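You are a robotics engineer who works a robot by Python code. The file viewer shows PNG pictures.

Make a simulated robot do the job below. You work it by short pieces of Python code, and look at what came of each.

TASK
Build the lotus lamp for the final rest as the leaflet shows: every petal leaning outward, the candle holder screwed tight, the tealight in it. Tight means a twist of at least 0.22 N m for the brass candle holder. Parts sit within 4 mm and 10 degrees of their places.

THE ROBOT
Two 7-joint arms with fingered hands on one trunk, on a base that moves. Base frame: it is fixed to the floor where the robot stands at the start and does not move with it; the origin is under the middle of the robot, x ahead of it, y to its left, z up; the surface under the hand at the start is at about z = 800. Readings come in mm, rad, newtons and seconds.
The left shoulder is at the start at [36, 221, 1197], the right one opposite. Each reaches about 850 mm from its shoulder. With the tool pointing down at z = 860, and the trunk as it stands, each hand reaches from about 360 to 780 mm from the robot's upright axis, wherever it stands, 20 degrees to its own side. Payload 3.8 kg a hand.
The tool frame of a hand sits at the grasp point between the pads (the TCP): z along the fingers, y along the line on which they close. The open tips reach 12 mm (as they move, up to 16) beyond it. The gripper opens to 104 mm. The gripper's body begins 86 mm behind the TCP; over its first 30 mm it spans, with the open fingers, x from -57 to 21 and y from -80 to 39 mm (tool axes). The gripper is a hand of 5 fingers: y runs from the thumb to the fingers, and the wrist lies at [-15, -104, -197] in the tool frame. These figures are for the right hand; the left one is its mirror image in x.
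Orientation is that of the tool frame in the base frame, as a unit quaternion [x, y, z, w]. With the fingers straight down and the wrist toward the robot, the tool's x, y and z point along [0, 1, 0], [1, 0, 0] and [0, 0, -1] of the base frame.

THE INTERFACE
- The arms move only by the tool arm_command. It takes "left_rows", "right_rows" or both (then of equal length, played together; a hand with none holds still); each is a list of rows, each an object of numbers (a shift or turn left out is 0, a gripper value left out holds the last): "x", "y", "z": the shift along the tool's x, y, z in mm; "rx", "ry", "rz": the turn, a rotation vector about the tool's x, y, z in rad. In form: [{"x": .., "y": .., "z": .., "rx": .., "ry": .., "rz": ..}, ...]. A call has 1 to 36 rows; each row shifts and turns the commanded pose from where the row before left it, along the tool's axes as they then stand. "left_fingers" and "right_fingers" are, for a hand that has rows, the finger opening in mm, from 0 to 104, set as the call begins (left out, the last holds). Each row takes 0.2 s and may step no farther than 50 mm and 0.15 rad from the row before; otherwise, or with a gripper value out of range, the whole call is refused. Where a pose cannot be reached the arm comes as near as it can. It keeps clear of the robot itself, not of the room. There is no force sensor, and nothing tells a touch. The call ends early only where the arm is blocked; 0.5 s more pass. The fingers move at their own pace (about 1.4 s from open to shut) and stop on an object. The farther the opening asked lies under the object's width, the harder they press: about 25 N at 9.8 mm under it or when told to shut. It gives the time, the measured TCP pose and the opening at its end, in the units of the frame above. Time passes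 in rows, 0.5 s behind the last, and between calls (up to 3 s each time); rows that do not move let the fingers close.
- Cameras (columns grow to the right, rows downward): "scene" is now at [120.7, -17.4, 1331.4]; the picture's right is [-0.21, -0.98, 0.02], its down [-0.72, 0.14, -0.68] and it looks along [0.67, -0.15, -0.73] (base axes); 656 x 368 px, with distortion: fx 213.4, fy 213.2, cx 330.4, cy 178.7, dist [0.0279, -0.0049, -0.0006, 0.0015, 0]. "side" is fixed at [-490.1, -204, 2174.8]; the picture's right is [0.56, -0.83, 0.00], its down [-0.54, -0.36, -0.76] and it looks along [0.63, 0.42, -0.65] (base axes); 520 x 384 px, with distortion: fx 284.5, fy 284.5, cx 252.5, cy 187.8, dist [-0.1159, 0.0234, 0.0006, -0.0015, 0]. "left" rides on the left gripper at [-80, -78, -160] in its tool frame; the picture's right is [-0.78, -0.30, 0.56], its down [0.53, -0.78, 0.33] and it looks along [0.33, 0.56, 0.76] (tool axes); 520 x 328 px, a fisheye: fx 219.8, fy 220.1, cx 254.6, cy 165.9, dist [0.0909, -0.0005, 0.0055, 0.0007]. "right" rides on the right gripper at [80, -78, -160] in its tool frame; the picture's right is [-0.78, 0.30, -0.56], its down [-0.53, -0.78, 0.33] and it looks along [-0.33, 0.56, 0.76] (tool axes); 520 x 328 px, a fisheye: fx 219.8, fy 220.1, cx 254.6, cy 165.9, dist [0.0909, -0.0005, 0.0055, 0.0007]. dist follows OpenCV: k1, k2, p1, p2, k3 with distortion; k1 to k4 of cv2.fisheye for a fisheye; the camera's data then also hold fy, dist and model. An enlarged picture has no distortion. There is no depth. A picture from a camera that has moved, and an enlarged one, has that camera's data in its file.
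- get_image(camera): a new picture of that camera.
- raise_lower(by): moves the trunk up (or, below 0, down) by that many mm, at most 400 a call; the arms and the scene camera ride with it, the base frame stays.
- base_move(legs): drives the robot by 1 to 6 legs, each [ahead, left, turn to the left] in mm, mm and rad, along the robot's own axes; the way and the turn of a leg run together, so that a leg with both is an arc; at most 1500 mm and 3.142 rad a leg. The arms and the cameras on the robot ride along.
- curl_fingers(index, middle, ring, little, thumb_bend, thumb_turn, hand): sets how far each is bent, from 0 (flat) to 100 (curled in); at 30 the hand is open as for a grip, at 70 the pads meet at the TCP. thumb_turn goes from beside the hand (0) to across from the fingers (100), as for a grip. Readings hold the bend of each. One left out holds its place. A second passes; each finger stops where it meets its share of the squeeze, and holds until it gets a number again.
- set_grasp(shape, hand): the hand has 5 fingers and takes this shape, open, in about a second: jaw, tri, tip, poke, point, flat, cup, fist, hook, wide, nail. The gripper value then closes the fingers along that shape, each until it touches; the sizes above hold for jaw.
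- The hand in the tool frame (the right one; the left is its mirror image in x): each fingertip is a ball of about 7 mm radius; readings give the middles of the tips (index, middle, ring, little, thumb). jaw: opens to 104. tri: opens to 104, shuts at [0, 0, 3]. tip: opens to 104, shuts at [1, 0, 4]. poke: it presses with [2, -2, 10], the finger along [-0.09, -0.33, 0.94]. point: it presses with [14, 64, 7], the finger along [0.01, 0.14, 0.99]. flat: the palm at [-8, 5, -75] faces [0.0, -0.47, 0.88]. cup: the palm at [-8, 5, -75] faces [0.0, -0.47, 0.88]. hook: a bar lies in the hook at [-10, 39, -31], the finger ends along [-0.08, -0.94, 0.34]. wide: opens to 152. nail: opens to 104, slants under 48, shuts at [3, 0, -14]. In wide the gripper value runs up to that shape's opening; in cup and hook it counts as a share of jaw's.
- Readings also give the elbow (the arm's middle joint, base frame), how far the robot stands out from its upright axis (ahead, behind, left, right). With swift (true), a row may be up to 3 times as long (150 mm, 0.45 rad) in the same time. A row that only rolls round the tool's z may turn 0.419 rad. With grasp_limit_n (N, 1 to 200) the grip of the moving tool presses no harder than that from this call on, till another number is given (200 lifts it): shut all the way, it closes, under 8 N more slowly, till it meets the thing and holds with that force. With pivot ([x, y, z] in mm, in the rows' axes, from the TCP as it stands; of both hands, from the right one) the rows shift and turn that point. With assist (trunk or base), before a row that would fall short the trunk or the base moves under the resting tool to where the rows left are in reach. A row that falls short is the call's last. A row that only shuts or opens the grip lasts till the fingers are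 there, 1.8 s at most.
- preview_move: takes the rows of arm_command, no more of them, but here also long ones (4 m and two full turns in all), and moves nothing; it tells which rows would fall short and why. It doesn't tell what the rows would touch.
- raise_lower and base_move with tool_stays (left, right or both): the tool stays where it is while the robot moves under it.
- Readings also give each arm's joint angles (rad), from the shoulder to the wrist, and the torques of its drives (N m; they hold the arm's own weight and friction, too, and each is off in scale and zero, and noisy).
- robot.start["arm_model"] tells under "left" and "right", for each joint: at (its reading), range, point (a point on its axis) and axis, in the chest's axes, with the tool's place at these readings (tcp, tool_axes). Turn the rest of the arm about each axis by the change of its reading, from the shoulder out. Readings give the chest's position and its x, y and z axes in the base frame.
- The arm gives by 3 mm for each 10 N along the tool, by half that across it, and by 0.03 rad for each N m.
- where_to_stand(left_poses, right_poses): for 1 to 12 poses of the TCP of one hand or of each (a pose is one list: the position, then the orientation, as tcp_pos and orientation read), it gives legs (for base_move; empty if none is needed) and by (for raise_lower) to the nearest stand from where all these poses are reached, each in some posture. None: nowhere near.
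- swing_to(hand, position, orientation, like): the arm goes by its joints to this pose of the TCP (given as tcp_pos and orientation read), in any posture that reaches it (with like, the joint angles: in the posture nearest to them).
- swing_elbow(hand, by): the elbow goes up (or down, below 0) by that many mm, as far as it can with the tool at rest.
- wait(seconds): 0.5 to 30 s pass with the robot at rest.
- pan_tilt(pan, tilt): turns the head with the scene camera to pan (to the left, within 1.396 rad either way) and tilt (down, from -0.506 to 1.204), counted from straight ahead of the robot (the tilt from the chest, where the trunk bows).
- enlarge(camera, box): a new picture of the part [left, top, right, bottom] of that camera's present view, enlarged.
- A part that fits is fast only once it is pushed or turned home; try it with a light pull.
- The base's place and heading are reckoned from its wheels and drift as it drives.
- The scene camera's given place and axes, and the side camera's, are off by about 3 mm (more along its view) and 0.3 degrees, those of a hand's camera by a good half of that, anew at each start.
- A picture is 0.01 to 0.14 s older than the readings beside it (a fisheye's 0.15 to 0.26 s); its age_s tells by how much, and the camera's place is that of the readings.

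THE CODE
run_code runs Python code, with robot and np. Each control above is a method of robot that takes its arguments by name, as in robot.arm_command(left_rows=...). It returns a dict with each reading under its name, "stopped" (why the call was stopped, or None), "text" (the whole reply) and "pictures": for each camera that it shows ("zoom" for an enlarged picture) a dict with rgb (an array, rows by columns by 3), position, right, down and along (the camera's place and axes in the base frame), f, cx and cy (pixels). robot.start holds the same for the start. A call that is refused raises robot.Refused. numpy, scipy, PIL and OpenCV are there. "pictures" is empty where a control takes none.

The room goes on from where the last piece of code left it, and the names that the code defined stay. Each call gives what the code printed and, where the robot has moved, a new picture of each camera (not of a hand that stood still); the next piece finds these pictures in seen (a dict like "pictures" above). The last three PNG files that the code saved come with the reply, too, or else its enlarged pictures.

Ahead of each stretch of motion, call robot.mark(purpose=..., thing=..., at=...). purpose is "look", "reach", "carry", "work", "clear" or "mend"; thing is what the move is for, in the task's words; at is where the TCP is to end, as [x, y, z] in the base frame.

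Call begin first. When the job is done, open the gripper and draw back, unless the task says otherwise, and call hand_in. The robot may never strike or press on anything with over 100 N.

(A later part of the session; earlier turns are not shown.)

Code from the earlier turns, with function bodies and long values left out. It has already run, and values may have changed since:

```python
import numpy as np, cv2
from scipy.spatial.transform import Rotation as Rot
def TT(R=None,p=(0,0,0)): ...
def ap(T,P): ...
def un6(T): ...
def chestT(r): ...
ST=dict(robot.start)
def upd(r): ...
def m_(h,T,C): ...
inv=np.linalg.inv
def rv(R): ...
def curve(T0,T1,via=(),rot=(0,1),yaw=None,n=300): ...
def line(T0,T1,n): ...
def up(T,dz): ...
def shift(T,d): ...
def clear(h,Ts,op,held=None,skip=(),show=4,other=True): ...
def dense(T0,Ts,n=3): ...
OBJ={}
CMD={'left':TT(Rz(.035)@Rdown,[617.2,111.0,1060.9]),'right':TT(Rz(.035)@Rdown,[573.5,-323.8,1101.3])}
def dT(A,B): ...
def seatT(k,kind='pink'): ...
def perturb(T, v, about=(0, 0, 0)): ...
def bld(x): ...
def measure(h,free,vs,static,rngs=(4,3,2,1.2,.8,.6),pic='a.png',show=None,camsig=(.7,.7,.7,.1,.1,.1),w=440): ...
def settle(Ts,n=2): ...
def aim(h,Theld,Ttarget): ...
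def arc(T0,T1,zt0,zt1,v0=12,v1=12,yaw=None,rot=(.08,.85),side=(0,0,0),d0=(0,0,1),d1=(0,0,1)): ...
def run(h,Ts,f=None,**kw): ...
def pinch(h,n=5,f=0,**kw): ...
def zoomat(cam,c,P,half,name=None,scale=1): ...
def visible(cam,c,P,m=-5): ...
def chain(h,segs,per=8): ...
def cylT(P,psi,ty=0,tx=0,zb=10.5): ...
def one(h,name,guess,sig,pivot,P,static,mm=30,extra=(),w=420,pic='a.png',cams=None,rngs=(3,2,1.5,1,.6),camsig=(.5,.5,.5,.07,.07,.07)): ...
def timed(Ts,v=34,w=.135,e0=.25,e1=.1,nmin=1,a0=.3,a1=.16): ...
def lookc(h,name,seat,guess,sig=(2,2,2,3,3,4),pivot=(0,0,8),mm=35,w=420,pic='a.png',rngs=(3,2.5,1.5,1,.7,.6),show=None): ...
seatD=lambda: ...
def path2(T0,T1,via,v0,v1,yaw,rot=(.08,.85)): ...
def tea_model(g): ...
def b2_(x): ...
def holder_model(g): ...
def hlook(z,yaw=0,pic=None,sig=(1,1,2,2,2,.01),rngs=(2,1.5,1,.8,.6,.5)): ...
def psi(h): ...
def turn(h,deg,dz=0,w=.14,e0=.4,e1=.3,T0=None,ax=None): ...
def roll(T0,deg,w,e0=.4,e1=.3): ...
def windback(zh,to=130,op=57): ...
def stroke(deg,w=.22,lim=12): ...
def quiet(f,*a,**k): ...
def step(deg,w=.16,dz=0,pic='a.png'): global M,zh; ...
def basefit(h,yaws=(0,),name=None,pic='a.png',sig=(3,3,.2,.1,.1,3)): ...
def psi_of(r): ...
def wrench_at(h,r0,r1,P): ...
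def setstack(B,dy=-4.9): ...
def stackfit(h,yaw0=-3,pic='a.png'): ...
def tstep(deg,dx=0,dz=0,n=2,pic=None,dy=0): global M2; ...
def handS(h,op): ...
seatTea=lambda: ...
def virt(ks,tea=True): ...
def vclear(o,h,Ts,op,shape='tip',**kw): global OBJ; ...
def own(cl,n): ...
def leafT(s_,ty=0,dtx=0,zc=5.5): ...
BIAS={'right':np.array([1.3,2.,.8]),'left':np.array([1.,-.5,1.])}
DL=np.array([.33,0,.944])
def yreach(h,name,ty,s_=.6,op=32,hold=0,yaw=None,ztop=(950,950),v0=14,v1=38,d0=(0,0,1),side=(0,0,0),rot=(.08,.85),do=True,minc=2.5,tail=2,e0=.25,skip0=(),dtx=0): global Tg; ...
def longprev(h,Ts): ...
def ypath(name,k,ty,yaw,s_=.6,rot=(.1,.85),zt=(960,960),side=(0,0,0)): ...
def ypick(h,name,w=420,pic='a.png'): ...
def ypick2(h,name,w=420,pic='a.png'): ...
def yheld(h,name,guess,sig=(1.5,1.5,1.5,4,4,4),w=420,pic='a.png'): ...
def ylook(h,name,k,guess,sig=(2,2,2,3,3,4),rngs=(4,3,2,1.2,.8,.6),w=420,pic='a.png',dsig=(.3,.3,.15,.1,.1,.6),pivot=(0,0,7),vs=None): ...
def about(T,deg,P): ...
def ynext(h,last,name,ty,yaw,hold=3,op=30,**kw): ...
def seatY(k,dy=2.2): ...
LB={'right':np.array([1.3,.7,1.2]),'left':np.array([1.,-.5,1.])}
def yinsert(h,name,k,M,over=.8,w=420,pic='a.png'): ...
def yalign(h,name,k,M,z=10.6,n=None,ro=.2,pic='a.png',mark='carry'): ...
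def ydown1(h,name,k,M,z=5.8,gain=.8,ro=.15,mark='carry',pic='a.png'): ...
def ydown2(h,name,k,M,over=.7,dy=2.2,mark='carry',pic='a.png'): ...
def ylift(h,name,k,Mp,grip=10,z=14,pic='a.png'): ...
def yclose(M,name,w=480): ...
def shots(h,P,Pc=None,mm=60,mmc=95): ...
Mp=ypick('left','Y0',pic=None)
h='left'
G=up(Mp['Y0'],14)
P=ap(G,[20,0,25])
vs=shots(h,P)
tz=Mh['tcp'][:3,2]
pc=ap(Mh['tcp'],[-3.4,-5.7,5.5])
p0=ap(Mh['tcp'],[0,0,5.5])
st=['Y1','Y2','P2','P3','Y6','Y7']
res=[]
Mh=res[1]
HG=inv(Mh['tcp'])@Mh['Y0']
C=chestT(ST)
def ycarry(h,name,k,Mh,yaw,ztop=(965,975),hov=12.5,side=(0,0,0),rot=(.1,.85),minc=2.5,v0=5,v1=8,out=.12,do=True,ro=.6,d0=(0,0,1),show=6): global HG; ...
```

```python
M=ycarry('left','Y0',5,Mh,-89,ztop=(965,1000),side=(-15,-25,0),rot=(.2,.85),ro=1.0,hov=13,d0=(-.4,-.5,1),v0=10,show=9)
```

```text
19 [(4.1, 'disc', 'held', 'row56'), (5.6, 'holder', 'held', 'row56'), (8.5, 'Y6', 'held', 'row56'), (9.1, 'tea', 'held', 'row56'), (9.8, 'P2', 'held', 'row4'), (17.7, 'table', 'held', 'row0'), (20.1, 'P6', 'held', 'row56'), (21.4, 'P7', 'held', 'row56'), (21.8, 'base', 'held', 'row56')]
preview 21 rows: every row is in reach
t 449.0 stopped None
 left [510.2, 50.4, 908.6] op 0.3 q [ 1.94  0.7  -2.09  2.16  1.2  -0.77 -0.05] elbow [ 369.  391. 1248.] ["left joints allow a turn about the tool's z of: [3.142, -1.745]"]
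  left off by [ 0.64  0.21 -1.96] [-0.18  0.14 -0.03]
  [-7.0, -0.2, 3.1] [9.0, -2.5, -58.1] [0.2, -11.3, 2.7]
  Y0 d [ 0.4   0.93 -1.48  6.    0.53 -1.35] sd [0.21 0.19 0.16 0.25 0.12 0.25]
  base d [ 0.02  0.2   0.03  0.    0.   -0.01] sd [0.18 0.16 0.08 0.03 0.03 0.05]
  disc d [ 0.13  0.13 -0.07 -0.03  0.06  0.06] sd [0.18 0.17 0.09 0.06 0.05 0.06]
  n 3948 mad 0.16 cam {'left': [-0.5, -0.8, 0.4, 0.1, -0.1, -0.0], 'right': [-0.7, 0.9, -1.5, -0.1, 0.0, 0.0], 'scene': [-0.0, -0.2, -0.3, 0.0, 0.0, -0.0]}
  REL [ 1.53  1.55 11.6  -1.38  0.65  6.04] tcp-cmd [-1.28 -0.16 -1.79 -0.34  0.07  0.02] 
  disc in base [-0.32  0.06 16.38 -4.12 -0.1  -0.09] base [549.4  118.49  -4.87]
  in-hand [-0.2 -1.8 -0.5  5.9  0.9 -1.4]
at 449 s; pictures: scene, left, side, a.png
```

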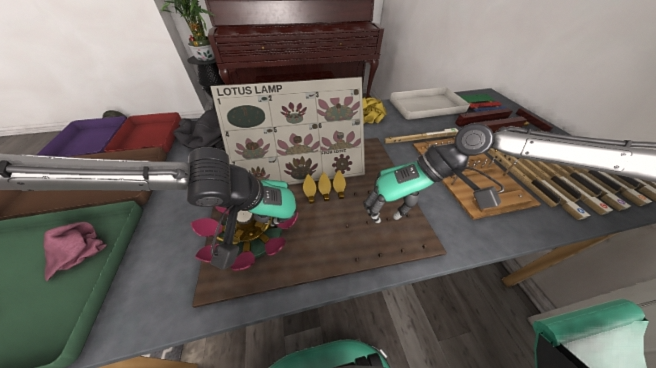

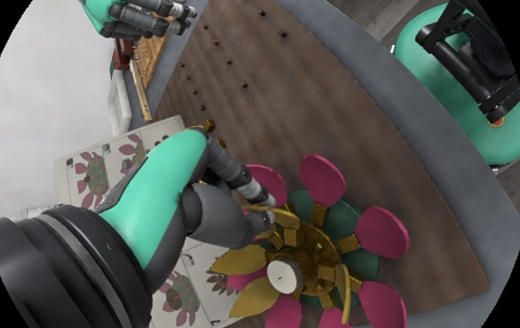

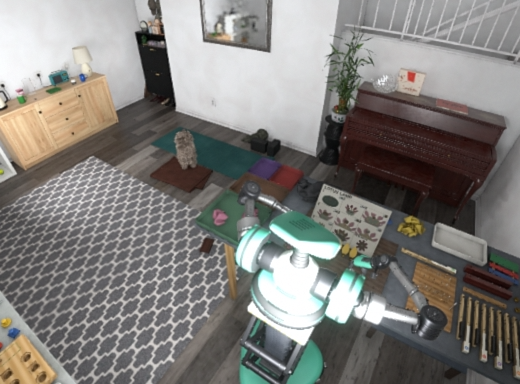

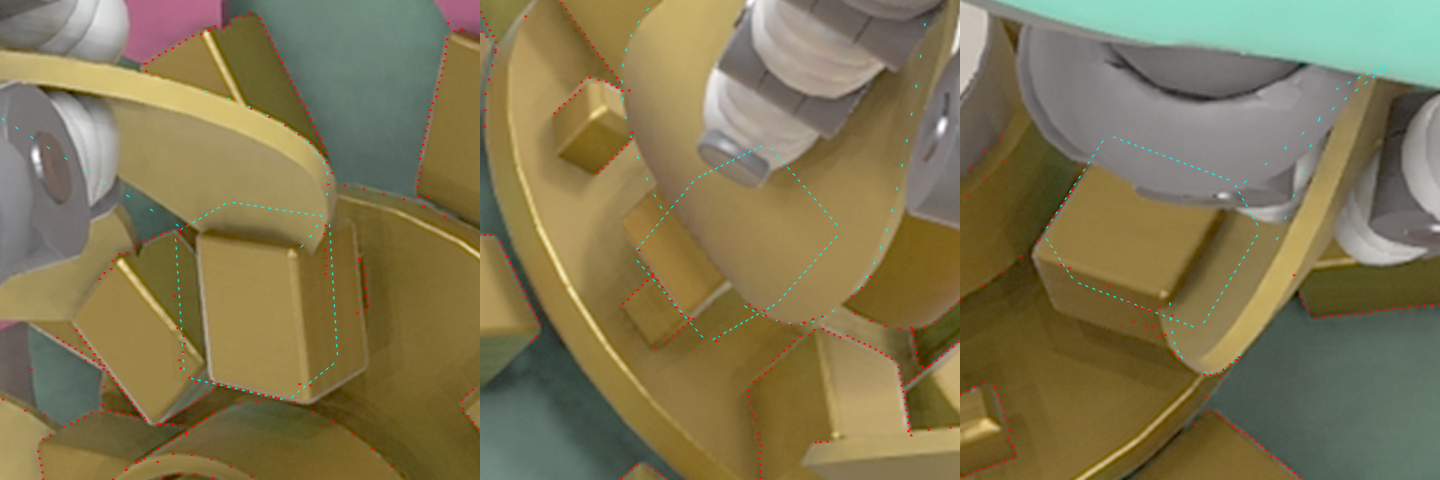

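```python
def score(M,name):
    "matched share of the free petal's edge samples, tight tolerance"
    F=M['F']; tot=0
    for c,ms in zip(M['cs'],F['M']):
        if not ms: continue
    return F['n']
def yfit(h,name,k,vs,G,ds=((0,0,0),(0,2,0),(0,-2,0),(1.5,0,0),(-1.5,0,0),(0,0,2),(0,0,-2)),rngs=(2,1.5,1,.7,.5),rolls=()):
    sv={n:o['T'].copy() for n,o in OBJ.items()}; res=[]
    starts=[G@TT(None,d) for d in ds]+[perturb(G,[0,0,0,a,0,0],(35,0,44)) for a in rolls]
    for T in starts:
        for n in sv: OBJ[n]['T']=sv[n].copy()
        Mi=quiet(ylook,h,name,k,T,sig=(3,3,3,4,4,4),rngs=rngs,vs=vs,pic=None); Mi['obj']={n:o['T'].copy() for n,o in OBJ.items()}
        print('  ',Mi['rel'].round(2),Mi['F']['n'],round(Mi['F']['mad'],3)); res.append(Mi)
    Mb=max(res,key=lambda m:m['F']['n'])
    for n in sv: OBJ[n]['T']=Mb['obj'][n]
    print('  BEST',Mb['rel'].round(2),'tcp-cmd',dT(Mb['tcp'],CMD[h])); return Mb
M=yfit('left','Y0',5,M['vs'],M['tcp']@HG,ds=((0,0,0),(0,-2,0)),rolls=(-3,3,-6)); yclose(M,'Y0')
D=inv(HG)@inv(M['tcp'])@M['Y0']; print('  in-hand',np.r_[ap(D,[35,0,44])-[35,0,44],np.degrees(rv(D[:3,:3]))].round(1))
```

```text
[ 1.63 -3.   11.68  1.6   0.98  0.19] 4161 0.152
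   [ 1.63 -3.   11.68  1.61  0.98  0.18] 4163 0.152
   [ 1.63 -3.01 11.68  1.6   0.98  0.17] 4161 0.152
   [ 1.45  0.15 11.45  0.04  0.84  4.04] 3973 0.157
   [ 1.64 -3.01 11.69  1.6   0.98  0.16] 4162 0.152
  BEST [ 1.63 -3.   11.68  1.61  0.98  0.18] tcp-cmd [-1.15 -0.11 -1.76 -0.33  0.09  0.05]
  in-hand [ 0.3 -0.1 -0.4  0.   1.2  1.6]
at 449 s; pictures: a.png
```

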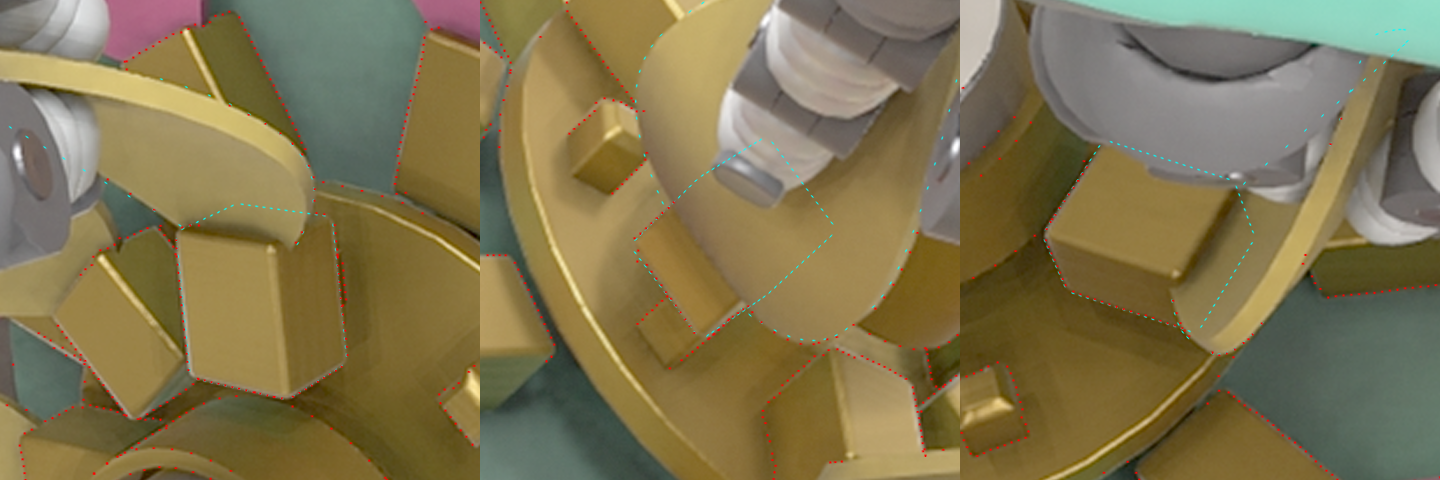

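```python
M=yalign('left','Y0',5,M,z=10.0,n=2,ro=.3,pic=None); yclose(M,'Y0')
```

```text
align None [-7.0, -0.2, 3.1] [9.0, -2.5, -58.1] [0.2, -11.3, 2.7]
  Y0 d [-0.72  0.85  0.09  0.03  0.06 -0.06] sd [0.19 0.18 0.14 0.2  0.09 0.19]
  base d [0.09 0.09 0.01 0.01 0.02 0.02] sd [0.19 0.17 0.08 0.03 0.03 0.05]
  disc d [ 0.1   0.08  0.01 -0.02 -0.01  0.02] sd [0.18 0.17 0.09 0.06 0.05 0.06]
  n 4261 mad 0.15 cam {'left': [0.5, -1.0, 0.5, -0.0, -0.2, -0.0], 'right': [-0.6, 0.6, -1.1, -0.1, 0.0, 0.0], 'scene': [-0.2, -0.3, -0.1, 0.0, 0.0, -0.0]}
  REL [-0.29  0.79 10.07 -0.08  0.08  0.02] tcp-cmd [-0.3  -0.03 -1.44 -0.22  0.14 -0.13] 
  disc in base [-0.3   0.06 16.35 -4.13 -0.11 -0.13] base [549.56 118.66  -4.83]
at 450 s; pictures: scene, left, side, a.png
```

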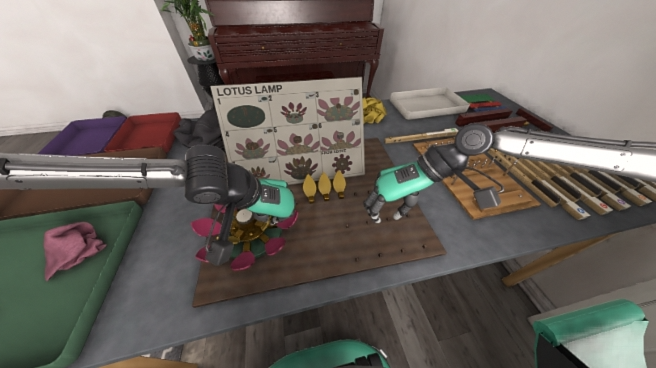

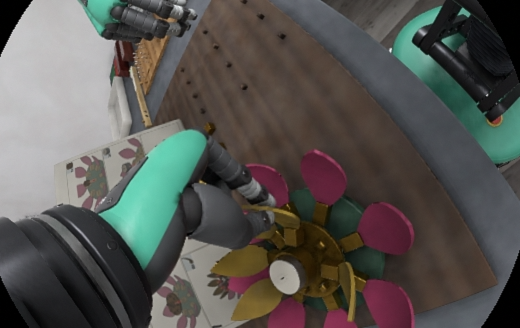

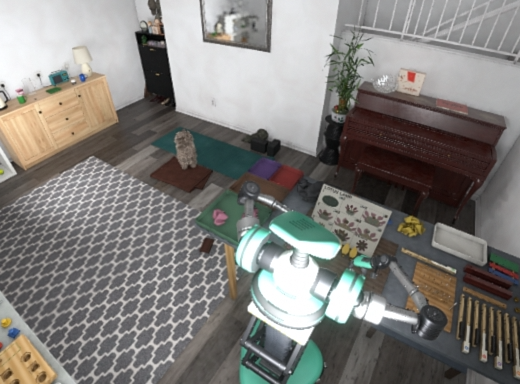

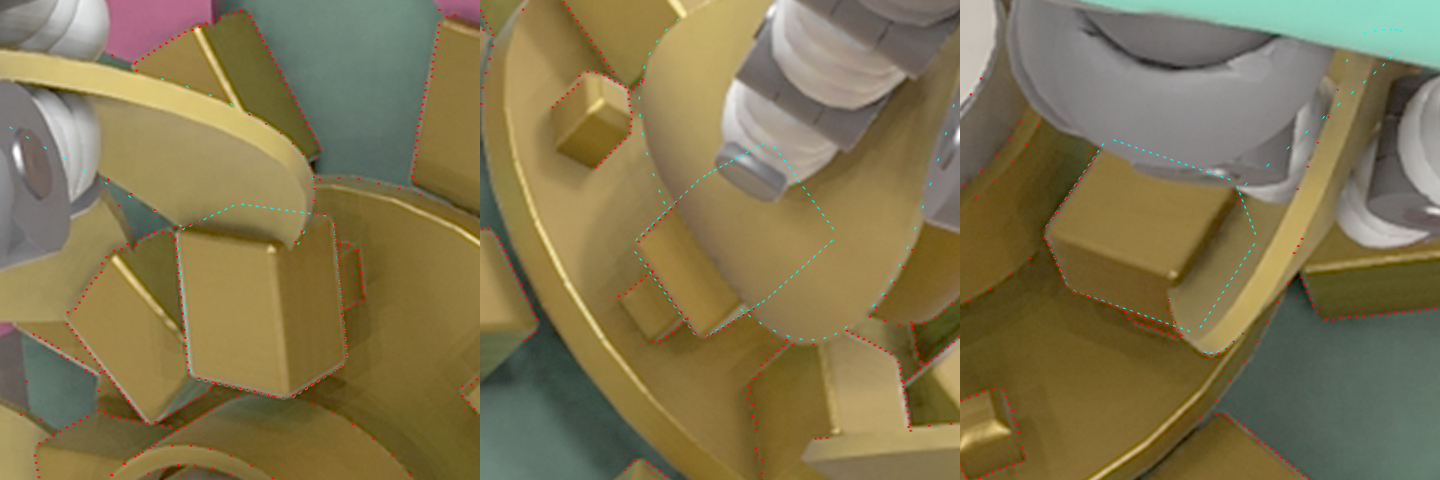

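```python
def ydown1(h,name,k,M,z=6.2,gain=.7,ro=.25,mark='carry',pic=None):
    S=seatT(k,'yellow'); rel=M['rel']; z0=rel[2]; H=up(S@TT(None,[ro,0,0]),z0); A=line(CMD[h],aim(h,M[name],H),10)[int(round(gain*10))-1]
    zs=[z0-.3]+[x for x in (10.2,8.9,7.6) if z+.5<x<z0-.9]+[z]; Ts=settle([up(A,x-z0) for x in zs],2)
    robot.mark(purpose=mark,thing='yellow petal',at=up(A,-z0)[:3,3].round().tolist())
    r=run(h,Ts,quiet=True); ft=r[h+'_fingertips']; print(' down',r['stopped'],ft[0],ft[1],ft[4])
    return ylook(h,name,k,up(S,z+.7),sig=(1.5,1.5,2,2,2,2),rngs=(2.5,2,1.5,1,.7,.6),pic=pic)
M=ydown1('left','Y0',5,M)
if M['rel'][2]<7.2: ok,M=ydown2('left','Y0',5,M,pic=None)
yclose(M,'Y0')
```

```text
down None [-7.0, -0.2, 3.1] [9.0, -2.5, -58.1] [0.2, -11.3, 2.7]
  Y0 d [-0.25  0.02 -0.31 -0.14  0.18 -0.07] sd [0.19 0.18 0.13 0.2  0.09 0.18]
  base d [ 0.13  0.16 -0.01  0.    0.   -0.03] sd [0.19 0.17 0.08 0.03 0.03 0.05]
  disc d [ 0.12  0.13  0.01 -0.02  0.03 -0.03] sd [0.19 0.18 0.09 0.06 0.05 0.06]
  n 4141 mad 0.14 cam {'left': [-0.1, -1.5, -0.1, 0.1, -0.1, -0.1], 'right': [-0.5, 0.8, -1.1, -0.1, 0.0, 0.1], 'scene': [-0.2, -0.3, -0.0, 0.0, -0.0, -0.0]}
  REL [-0.09 -0.04  6.57 -0.04  0.21 -0.11] tcp-cmd [-0.32  0.25 -1.31 -0.15  0.07 -0.17] 
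  disc in base [-0.31  0.02 16.36 -4.13 -0.09 -0.14] base [549.71 118.81  -4.86]
 home None [-7.0, -0.2, 3.1] [9.0, -2.5, -58.1] [0.2, -11.3, 2.7]
  Y0 d [-0.41  0.03 -0.74  0.25  0.5  -0.21] sd [0.19 0.18 0.14 0.2  0.1  0.19]
  base d [ 0.02  0.02  0.04  0.01  0.   -0.01] sd [0.18 0.17 0.08 0.03 0.03 0.05]
  disc d [ 0.09  0.08 -0.13  0.04 -0.05 -0.06] sd [0.18 0.17 0.09 0.06 0.06 0.06]
  n 3861 mad 0.15 cam {'left': [0.1, -0.3, -0.4, -0.0, -0.1, -0.1], 'right': [-0.3, 0.8, -1.1, -0.0, 0.0, 0.1], 'scene': [-0.2, -0.6, -0.3, 0.0, 0.0, 0.0]}
  REL [-0.37  0.09 -0.27  2.06  0.45  0.22] tcp-cmd [-0.52  0.44 -1.13 -0.22  0.23 -0.25] 
  disc in base [-0.23  0.08 16.19 -4.18 -0.14 -0.1 ] base [549.73 118.82  -4.87]
 SEATED
at 453 s; pictures: scene, left, side, a.png
```

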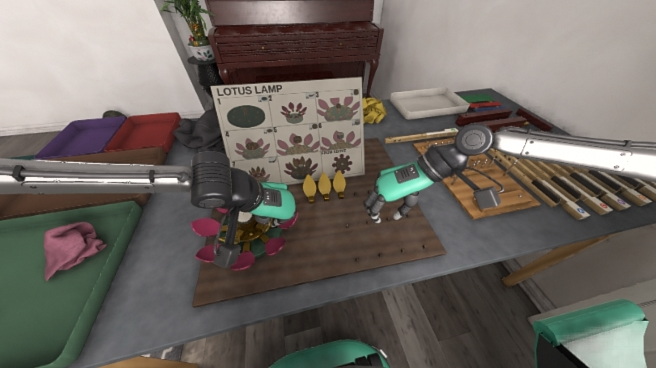

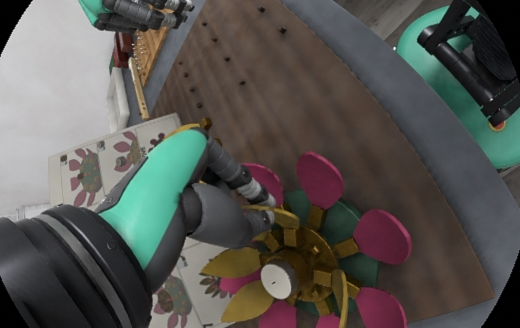

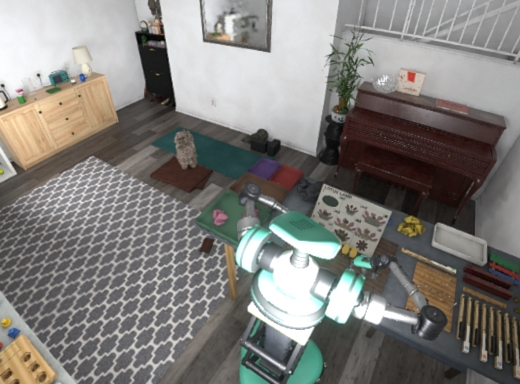

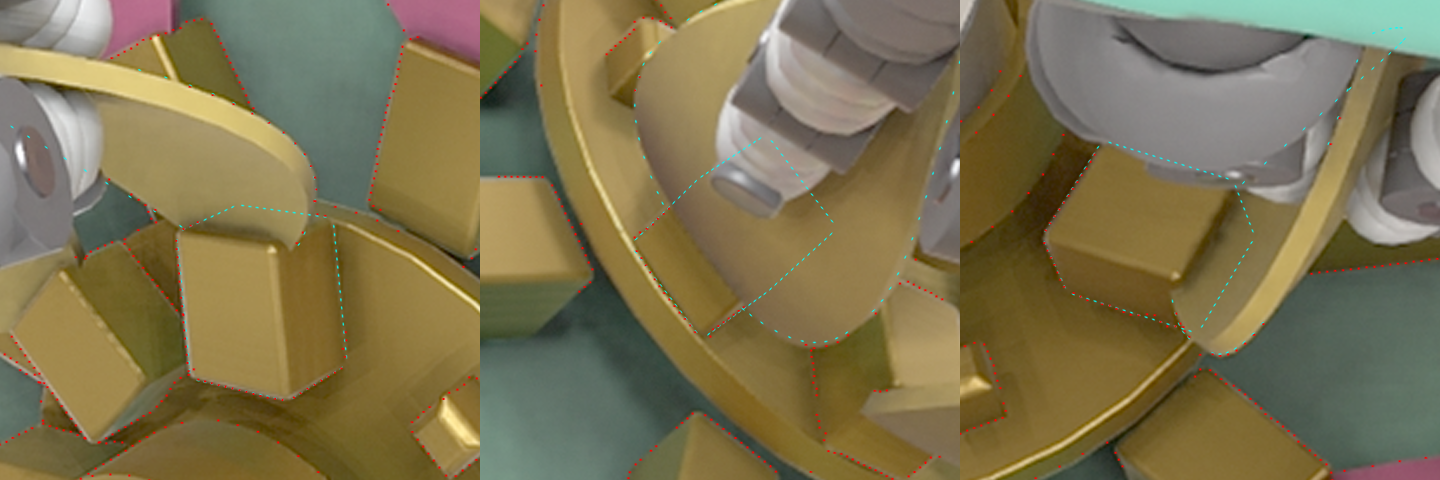

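```python
h='left'; c0=CMD[h].copy(); C=chestT(ST); BIAS['left']=np.array([.3,-.5,-1.2])
for ty in (0,6,12): print(ty,m_('left',OBJ['Y1']['T']@leafT(.6,ty,-1),C),[m_('left',seatY(2,d)@leafT(.6,ty,-1),C) for d in(-5,0,6)])
TgL=shift(OBJ['Y1']['T']@leafT(.6,10,-1),-BIAS['left']); Tmid=TgL.copy(); Tmid[:3,3]=[628,-40,975]
d0=OBJ['Y0']['T'][:3,:3]@DL
p1=[c0]*2+timed(arc(c0,Tmid,985,990,34,0,89,(.1,1),d0=d0),e0=.25,e1=.25)
print(len(p1),clear(h,dense(c0,p1),30,show=5))
print(vclear(OBJ,h,[Tmid],104,'tri',show=3))
B_=shift(TgL,36*(OBJ['Y1']['T'][:3,:3]@DL))
p2=timed([Tmid]+curve(Tmid,B_,[[648,-47,960],shift(B_,22*(OBJ['Y1']['T'][:3,:3]@DL))[:3,3]],(0,1))+line(B_,TgL,12),v=24,e0=.3,e1=.2)
print(len(p2),vclear(OBJ,h,dense(Tmid,p2),30,'tri',show=4))
print([vclear(OBJ,h,[T],max(30,104-14*i),'tri',show=1) for i,T in enumerate(p2[:7])])
run(h,p1+p2,prev=True)
```

```text
0 0.44 [0.26, 0.19, 0.11]
6 0.35 [0.35, 0.28, 0.18]
12 0.27 [0.47, 0.4, 0.3]
19 [(6.7, 'Y0', 'middle', 'row0'), (23.4, 'P7', 'indexnail', 'row0'), (30.7, 'Y6', 'index', 'row0'), (31.0, 'tea', 'thumbnail', 'row0'), (31.8, 'holder', 'thumbnail', 'row0')]
[(55.3, 'Y1', 'indexnail', 'row0'), (69.1, 'leaflet', 'indexnail', 'row0'), (73.5, 'Y2', 'indexnail', 'row0')]
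9 [(13.0, 'Y1', 'index', 'row20'), (13.5, 'leaflet', 'index', 'row26'), (22.0, 'Y2', 'index', 'row26'), (24.8, 'table', 'indexnail', 'row26')]
[[(52.8, 'Y1', 'indexnail', 'row0')], [(47.6, 'Y1', 'indexnail', 'row0')], [(39.7, 'Y1', 'indexnail', 'row0')], [(32.4, 'Y1', 'index', 'row0')], [(19.7, 'leaflet', 'index', 'row0')], [(15.5, 'Y1', 'index', 'row0')], [(13.0, 'Y1', 'index', 'row0')]]
preview 28 rows: every row is in reach
at 453 s; pictures: scene, side
```

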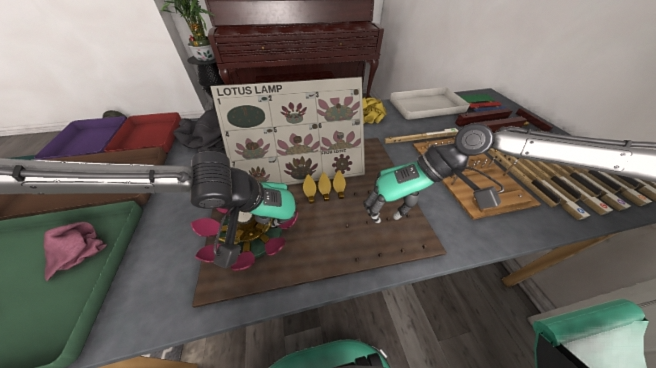

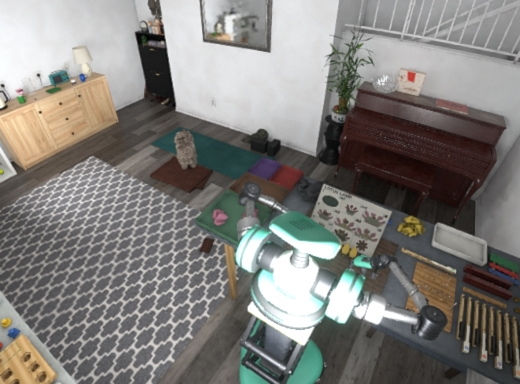

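```python
robot.mark(purpose='clear',thing='yellow petal',at=Tmid[:3,3].round().tolist())
r=run(h,p1,30,quiet=True); print(r['stopped'],r['left_tcp_pos'])
robot.mark(purpose='reach',thing='yellow petal',at=TgL[:3,3].round().tolist())
r=upd(robot.set_grasp(shape='tri',hand='left')); print(r['left_shape'],r['left_opening'],r['left_tcp_pos'])
r=run(h,settle(p2,2),30)
Mp=ypick('left','Y1'); print(ST['left_fingertips'])
```

```text
None [627.9, -39.2, 973.5]
tri 100.3 [628.0, -39.2, 973.6]
t 461.2 stopped None
 left [657.0, -52.8, 860.6] op 28.4 q [ 1.49 -0.1  -1.69  0.79  1.24 -1.36  0.87] elbow [ 421.  163. 1143.] ["left joints allow a turn about the tool's z of: [1.047, -0.349]"]
  left off by [ 1.3  -0.19 -0.05] [ 0.2  -0.14 -0.01]
  Y1 d [-0.02  0.06 -0.    0.11 -0.09  0.03] sd [0.11 0.09 0.09 0.21 0.16 0.19]
  n 615 mad 0.09 cam {'left': [-0.2, -0.5, -0.8, -0.0, 0.0, 0.1], 'scene': [0.1, -0.1, -0.3, 0.0, 0.0, -0.0]}
  tcp-cmd [ 1.01 -0.68 -0.84  0.12 -0.26  0.15] leaf mid in tool at z=5.5 (x,y,s) [ 0.17 -0.62  0.61]
[[-7.5, 22.5, 4.8], [9.5, 22.2, 3.5], [24.5, -7.2, -56.2], [35.7, -9.0, -61.8], [0.4, -23.2, 2.8]]
at 461 s; pictures: scene, left, side, a.png
```

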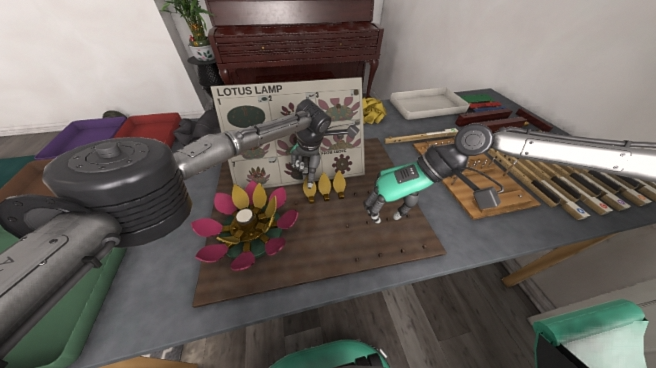

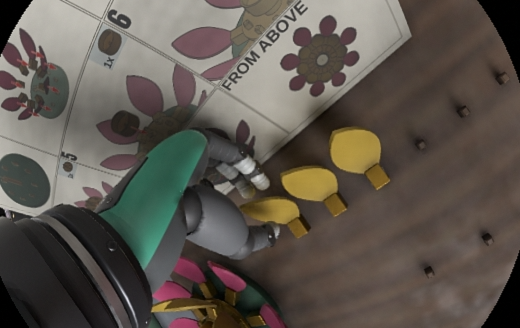

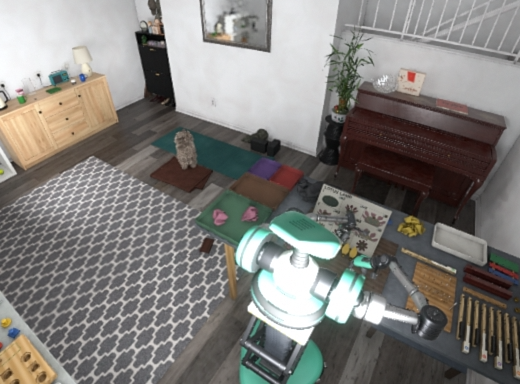

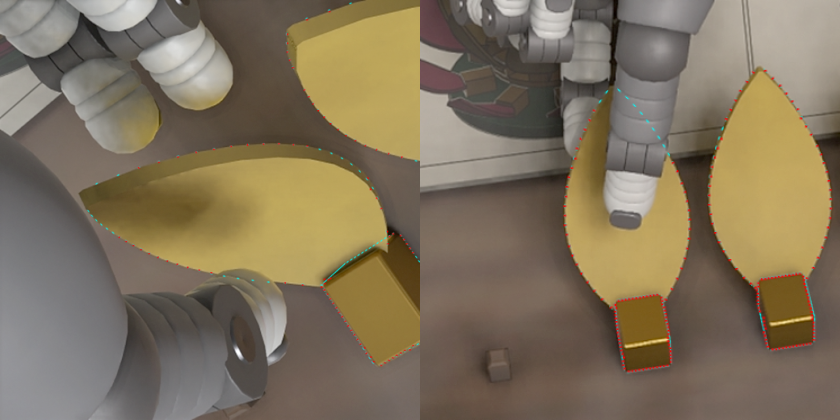

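```python
Mh=ylift('left','Y1',2,Mp)
ycarry('left','Y1',2,Mh,103,ztop=(1010,1030),side=(0,0,0),rot=(.15,.85),ro=1.0,hov=13,do=False,show=9)
```

```text
pinch None 0.0 [-8.9, 4.8, 5.4] [0.6, -8.0, 3.0]
 lift None [-8.6, 4.8, 4.1] [8.9, 6.5, 4.2] [1.2, -8.0, 3.1]
  Y1 d [-0.67  0.09  0.54 -3.01  3.6  -4.25] sd [0.15 0.14 0.22 0.36 0.27 0.31]
  n 661 mad 0.10 cam {'left': [-0.5, -1.5, -1.1, 0.1, 0.1, 0.0], 'scene': [-0.2, -0.0, -0.3, 0.0, 0.0, -0.0]}
  in-hand [-0.6  0.4  0.1 -3.   3.7 -4.1] rise 16.8 tcp-cmd [ 0.95 -0.96 -0.39  0.1  -0.35  0.02]
22 [(4.1, 'disc', 'held', 'row65'), (5.7, 'holder', 'held', 'row65'), (8.6, 'Y4', 'held', 'row65'), (8.7, 'tea', 'held', 'row65'), (13.4, 'Y2', 'held', 'row0'), (17.6, 'Y2', 'index', 'row0'), (19.0, 'table', 'held', 'row0'), (19.8, 'P1', 'held', 'row65'), (20.7, 'P5', 'held', 'row65')]
at 465 s; pictures: scene, left, side, a.png
```

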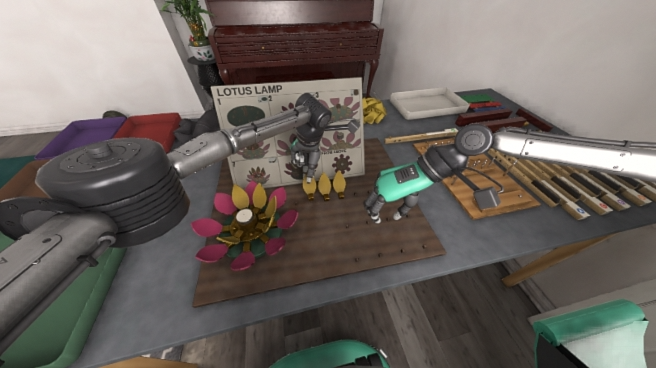

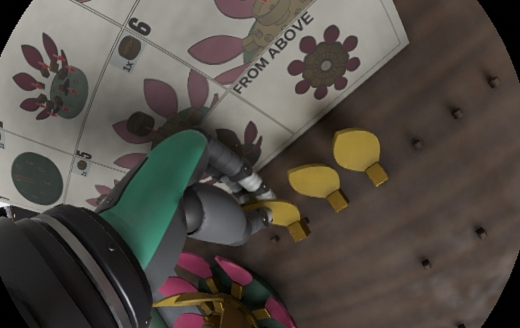

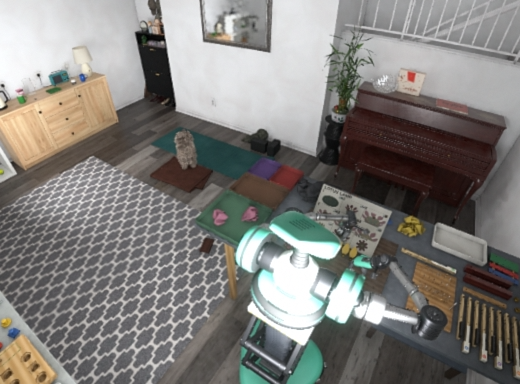

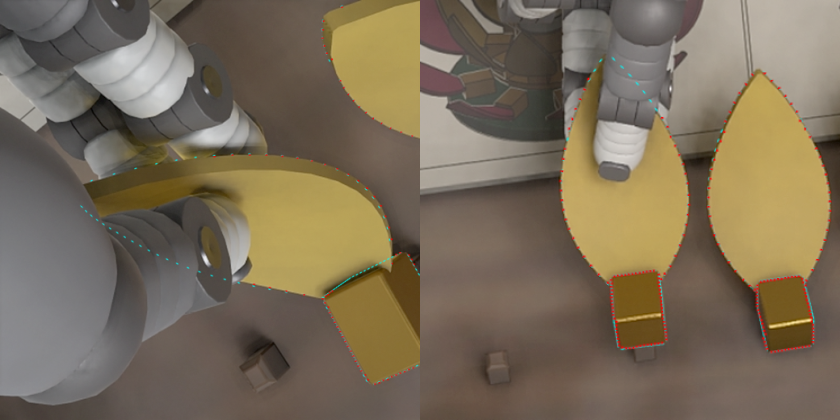

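```python
LB['left']=np.array([0.,-.3,-.8])
M=ycarry('left','Y1',2,Mh,107,ztop=(1005,1025),side=(0,0,0),rot=(.15,.85),ro=1.0,hov=13,show=10)
if M is not None:
    M=yfit('left','Y1',2,M['vs'],M['tcp']@HG,ds=((0,0,0),(0,-1.5,0),(0,1.5,0)),rolls=(-2,2)); yclose(M,'Y1')
    D=inv(HG)@inv(M['tcp'])@M['Y1']; print('  in-hand',np.r_[ap(D,[35,0,44])-[35,0,44],np.degrees(rv(D[:3,:3]))].round(1))
```

```text
22 [(4.1, 'disc', 'held', 'row65'), (5.7, 'holder', 'held', 'row65'), (8.6, 'Y4', 'held', 'row65'), (8.7, 'tea', 'held', 'row65'), (13.4, 'Y2', 'held', 'row0'), (17.6, 'Y2', 'index', 'row0'), (18.9, 'table', 'held', 'row0'), (19.8, 'P1', 'held', 'row65'), (20.7, 'P5', 'held', 'row65'), (22.4, 'base', 'held', 'row65')]
preview 24 rows: every row is in reach
t 469.6 stopped None
 left [535.6, 194.7, 909.3] op 0.0 q [ 1.73  0.81 -1.85  1.74  1.66 -1.68  2.71] elbow [ 358.  413. 1205.] ["left joints allow a turn about the tool's z of: [2.094, -0.524]"]
  left off by [ 2.39  0.72 -0.57] [-0.22  0.26  0.17]
  [-9.6, 5.6, 5.0] [10.4, 6.1, 4.0] [1.2, -8.0, 3.1]
  Y1 d [ 0.74 -3.2  -0.87 -0.09  0.44  1.2 ] sd [0.2  0.2  0.1  0.16 0.1  0.19]
  base d [ 0.02 -0.03 -0.06  0.    0.02  0.17] sd [0.19 0.19 0.08 0.03 0.03 0.05]
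  disc d [-0.03 -0.11  0.04  0.07 -0.2   0.07] sd [0.19 0.19 0.09 0.05 0.05 0.05]
  n 5082 mad 0.19 cam {'left': [-0.5, -1.2, -1.1, 0.2, -0.2, -0.1], 'right': [-0.2, 0.5, -1.2, -0.1, 0.0, -0.0], 'scene': [-0.3, 0.0, -0.6, 0.1, 0.0, -0.1]}
  REL [ 1.74 -3.39 12.08  1.13  0.43  0.13] tcp-cmd [ 2.68  1.47 -0.89  0.17  0.25  0.11] 
  disc in base [-0.3   0.01 16.29 -4.27 -0.36 -0.03] base [549.75 118.79  -4.71]
  in-hand [-0.1  0.6 -1.  -0.3  0.7  1.1]
   [ 1.71 -3.39 12.08  1.2   0.43  0.22] 5066 0.182
   [ 1.72 -3.39 12.08  1.18  0.43  0.21] 5065 0.181
   [ 1.71 -3.38 12.08  1.2   0.44  0.22] 5063 0.182
   [ 1.72 -3.39 12.08  1.2   0.44  0.22] 5061 0.182
   [ 1.71 -3.38 12.08  1.21  0.43  0.23] 5061 0.182
  BEST [ 1.71 -3.39 12.08  1.2   0.43  0.22] tcp-cmd [ 2.65  1.41 -0.98  0.17  0.24  0.11]
  in-hand [-0.1  0.6 -1.  -0.3  0.7  1.2]
at 470 s; pictures: scene, left, side, a.png
```

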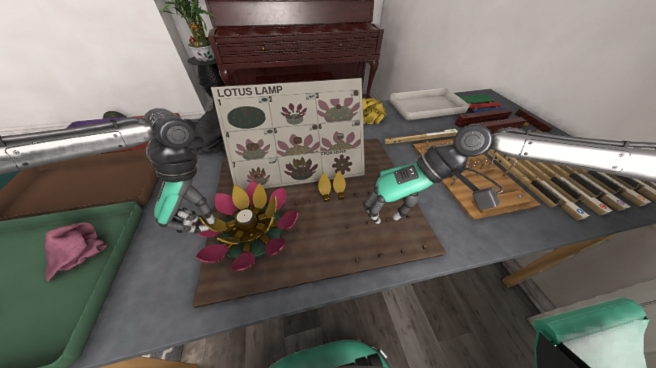

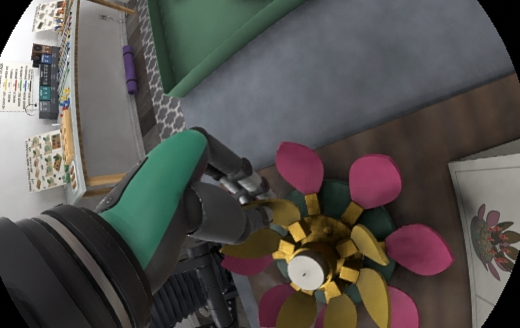

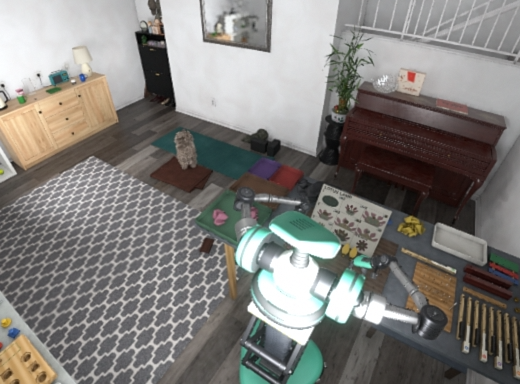

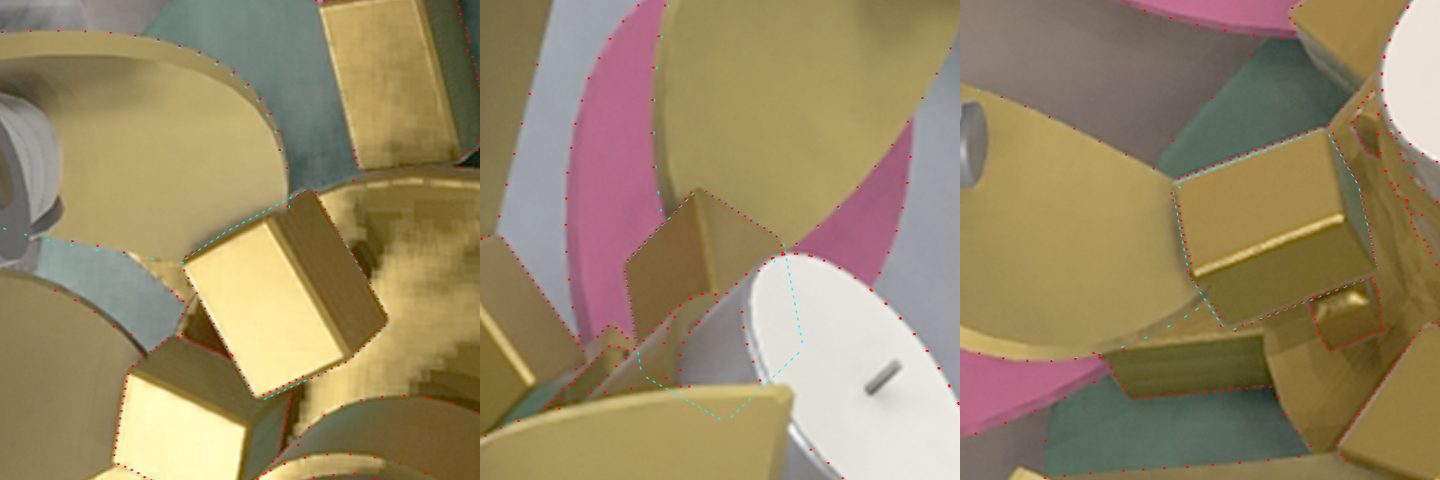

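```python
def yalign(h,name,k,M,z=10.0,n=2,ro=.3,gain=.9,mark='carry'):
    S=seatT(k,'yellow'); H=up(S@TT(None,[ro,0,0]),z); A=aim(h,M[name],H); A=shift(A,(gain-1)*np.r_[(H-M[name])[:2,3],0])
    Ts=settle(line(CMD[h],A,n),2)
    robot.mark(purpose=mark,thing='yellow petal',at=up(A,-z)[:3,3].round().tolist())
    r=run(h,Ts,quiet=True); ft=r[h+'_fingertips']; print(' align',r['stopped'],ft[0],ft[1],ft[4])
    M=ylook(h,name,k,H,sig=(1.5,1.5,1.5,2,2,2),rngs=(2.5,2,1.5,1,.7,.6),pic=None); yclose(M,name); return M
M=yalign('left','Y1',2,M)
```

```text
align None [-9.6, 5.6, 5.0] [10.4, 6.1, 4.0] [1.2, -8.0, 3.1]
  Y1 d [ 0.2   0.21 -0.56 -0.31 -0.06 -0.84] sd [0.2  0.2  0.1  0.16 0.1  0.19]
  base d [-0.03  0.03 -0.02 -0.    0.   -0.01] sd [0.19 0.19 0.08 0.03 0.03 0.05]
  disc d [-0.04 -0.02  0.01  0.07  0.02  0.07] sd [0.19 0.19 0.09 0.05 0.05 0.05]
  n 5111 mad 0.19 cam {'left': [0.3, -1.4, -0.7, 0.1, -0.0, -0.1], 'right': [-0.4, 0.8, -1.6, -0.1, 0.0, 0.0], 'scene': [-0.3, 0.0, -0.1, 0.1, 0.0, -0.1]}
  REL [ 0.51  0.04  9.38 -0.91  0.02 -0.3 ] tcp-cmd [ 2.14  1.1  -1.53  0.21  0.17  0.04] 
  disc in base [-0.28 -0.03 16.33 -4.21 -0.43  0.07] base [549.73 118.78  -4.71]
at 471 s; pictures: scene, side, a.png
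```

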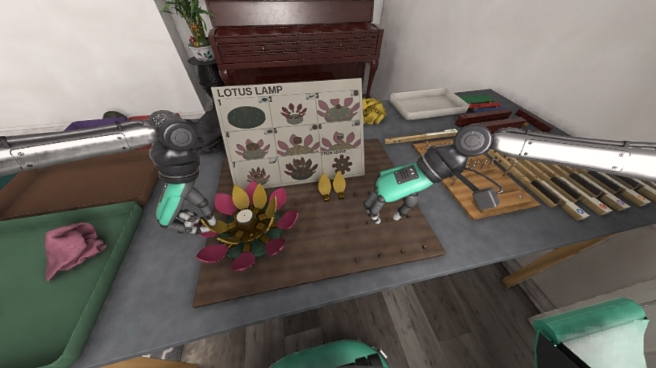

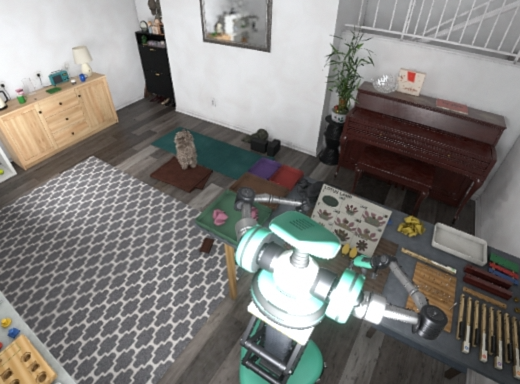

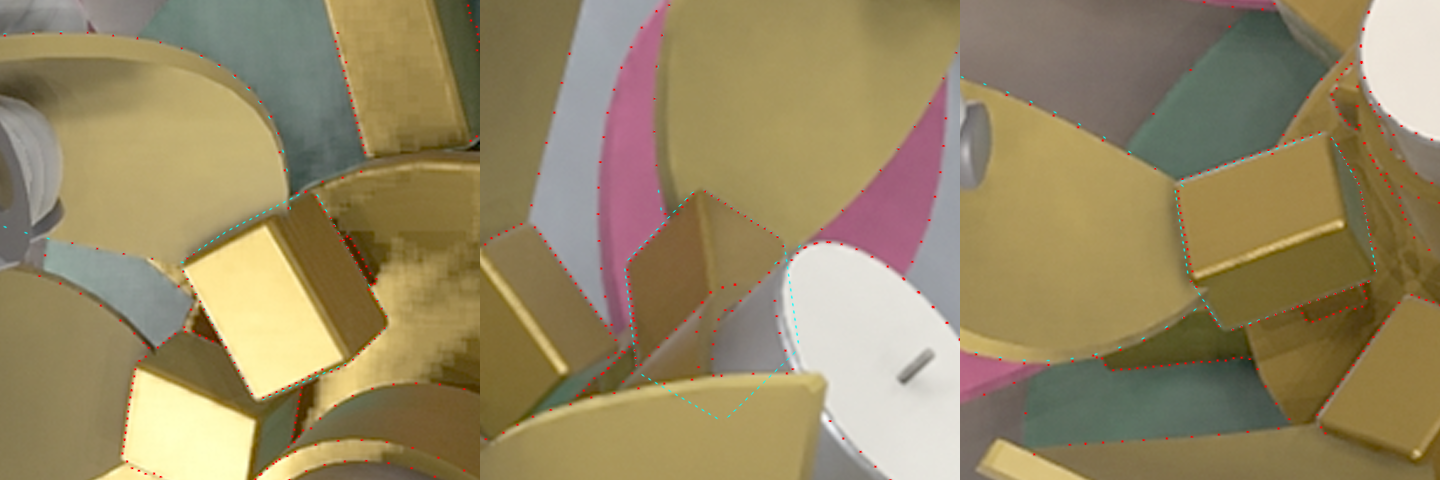

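```python
M=ydown1('left','Y1',2,M,gain=.6)
if M['rel'][2]<7.2: ok,M=ydown2('left','Y1',2,M,pic=None)
yclose(M,'Y1')
```

```text
down None [-9.6, 5.6, 5.0] [10.4, 6.1, 4.0] [1.2, -8.0, 3.1]
  Y1 d [ 0.25  0.6  -0.24 -0.07  0.02 -0.3 ] sd [0.2  0.2  0.1  0.16 0.1  0.19]
  base d [-0.01  0.02 -0.03  0.    0.01  0.03] sd [0.19 0.19 0.08 0.03 0.03 0.05]
  disc d [ 0.    0.03 -0.01  0.03 -0.03  0.01] sd [0.19 0.19 0.09 0.05 0.05 0.05]
  n 5109 mad 0.18 cam {'left': [0.2, -0.7, -1.2, 0.1, -0.1, -0.1], 'right': [-0.3, 0.4, -1.3, -0.1, 0.0, -0.0], 'scene': [-0.2, -0.0, -0.4, 0.1, -0.0, -0.1]}
  REL [ 0.21  0.56  6.66 -0.31  0.04 -0.03] tcp-cmd [ 1.54  0.98 -1.03  0.15  0.13  0.08] 
  disc in base [-0.26 -0.01 16.35 -4.23 -0.47  0.11] base [549.71 118.8   -4.67]
 home None [-9.6, 5.6, 5.0] [10.4, 6.1, 4.0] [1.2, -8.0, 3.1]
  Y1 d [ 0.12  0.41  0.01  0.14  0.64 -0.25] sd [0.2  0.2  0.1  0.16 0.1  0.21]
  base d [-0.03 -0.03 -0.02  0.02  0.    0.01] sd [0.19 0.19 0.08 0.03 0.03 0.05]
  disc d [-0.04  0.01 -0.07 -0.04  0.01  0.1 ] sd [0.19 0.19 0.09 0.05 0.04 0.05]
  n 5103 mad 0.18 cam {'left': [0.2, -1.2, -1.3, 0.1, 0.0, -0.1], 'right': [-0.2, 0.5, -1.5, -0.1, -0.0, -0.0], 'scene': [-0.3, -0.1, -0.5, 0.1, 0.0, -0.1]}
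  REL [0.   0.39 0.39 1.84 0.61 0.12] tcp-cmd [ 2.03  1.53 -0.25  0.33  0.12 -0.2 ] 
  disc in base [-0.27  0.03 16.3  -4.13 -0.47  0.05] base [549.68 118.78  -4.66]
 SEATED
at 473 s; pictures: scene, left, side, a.png
```

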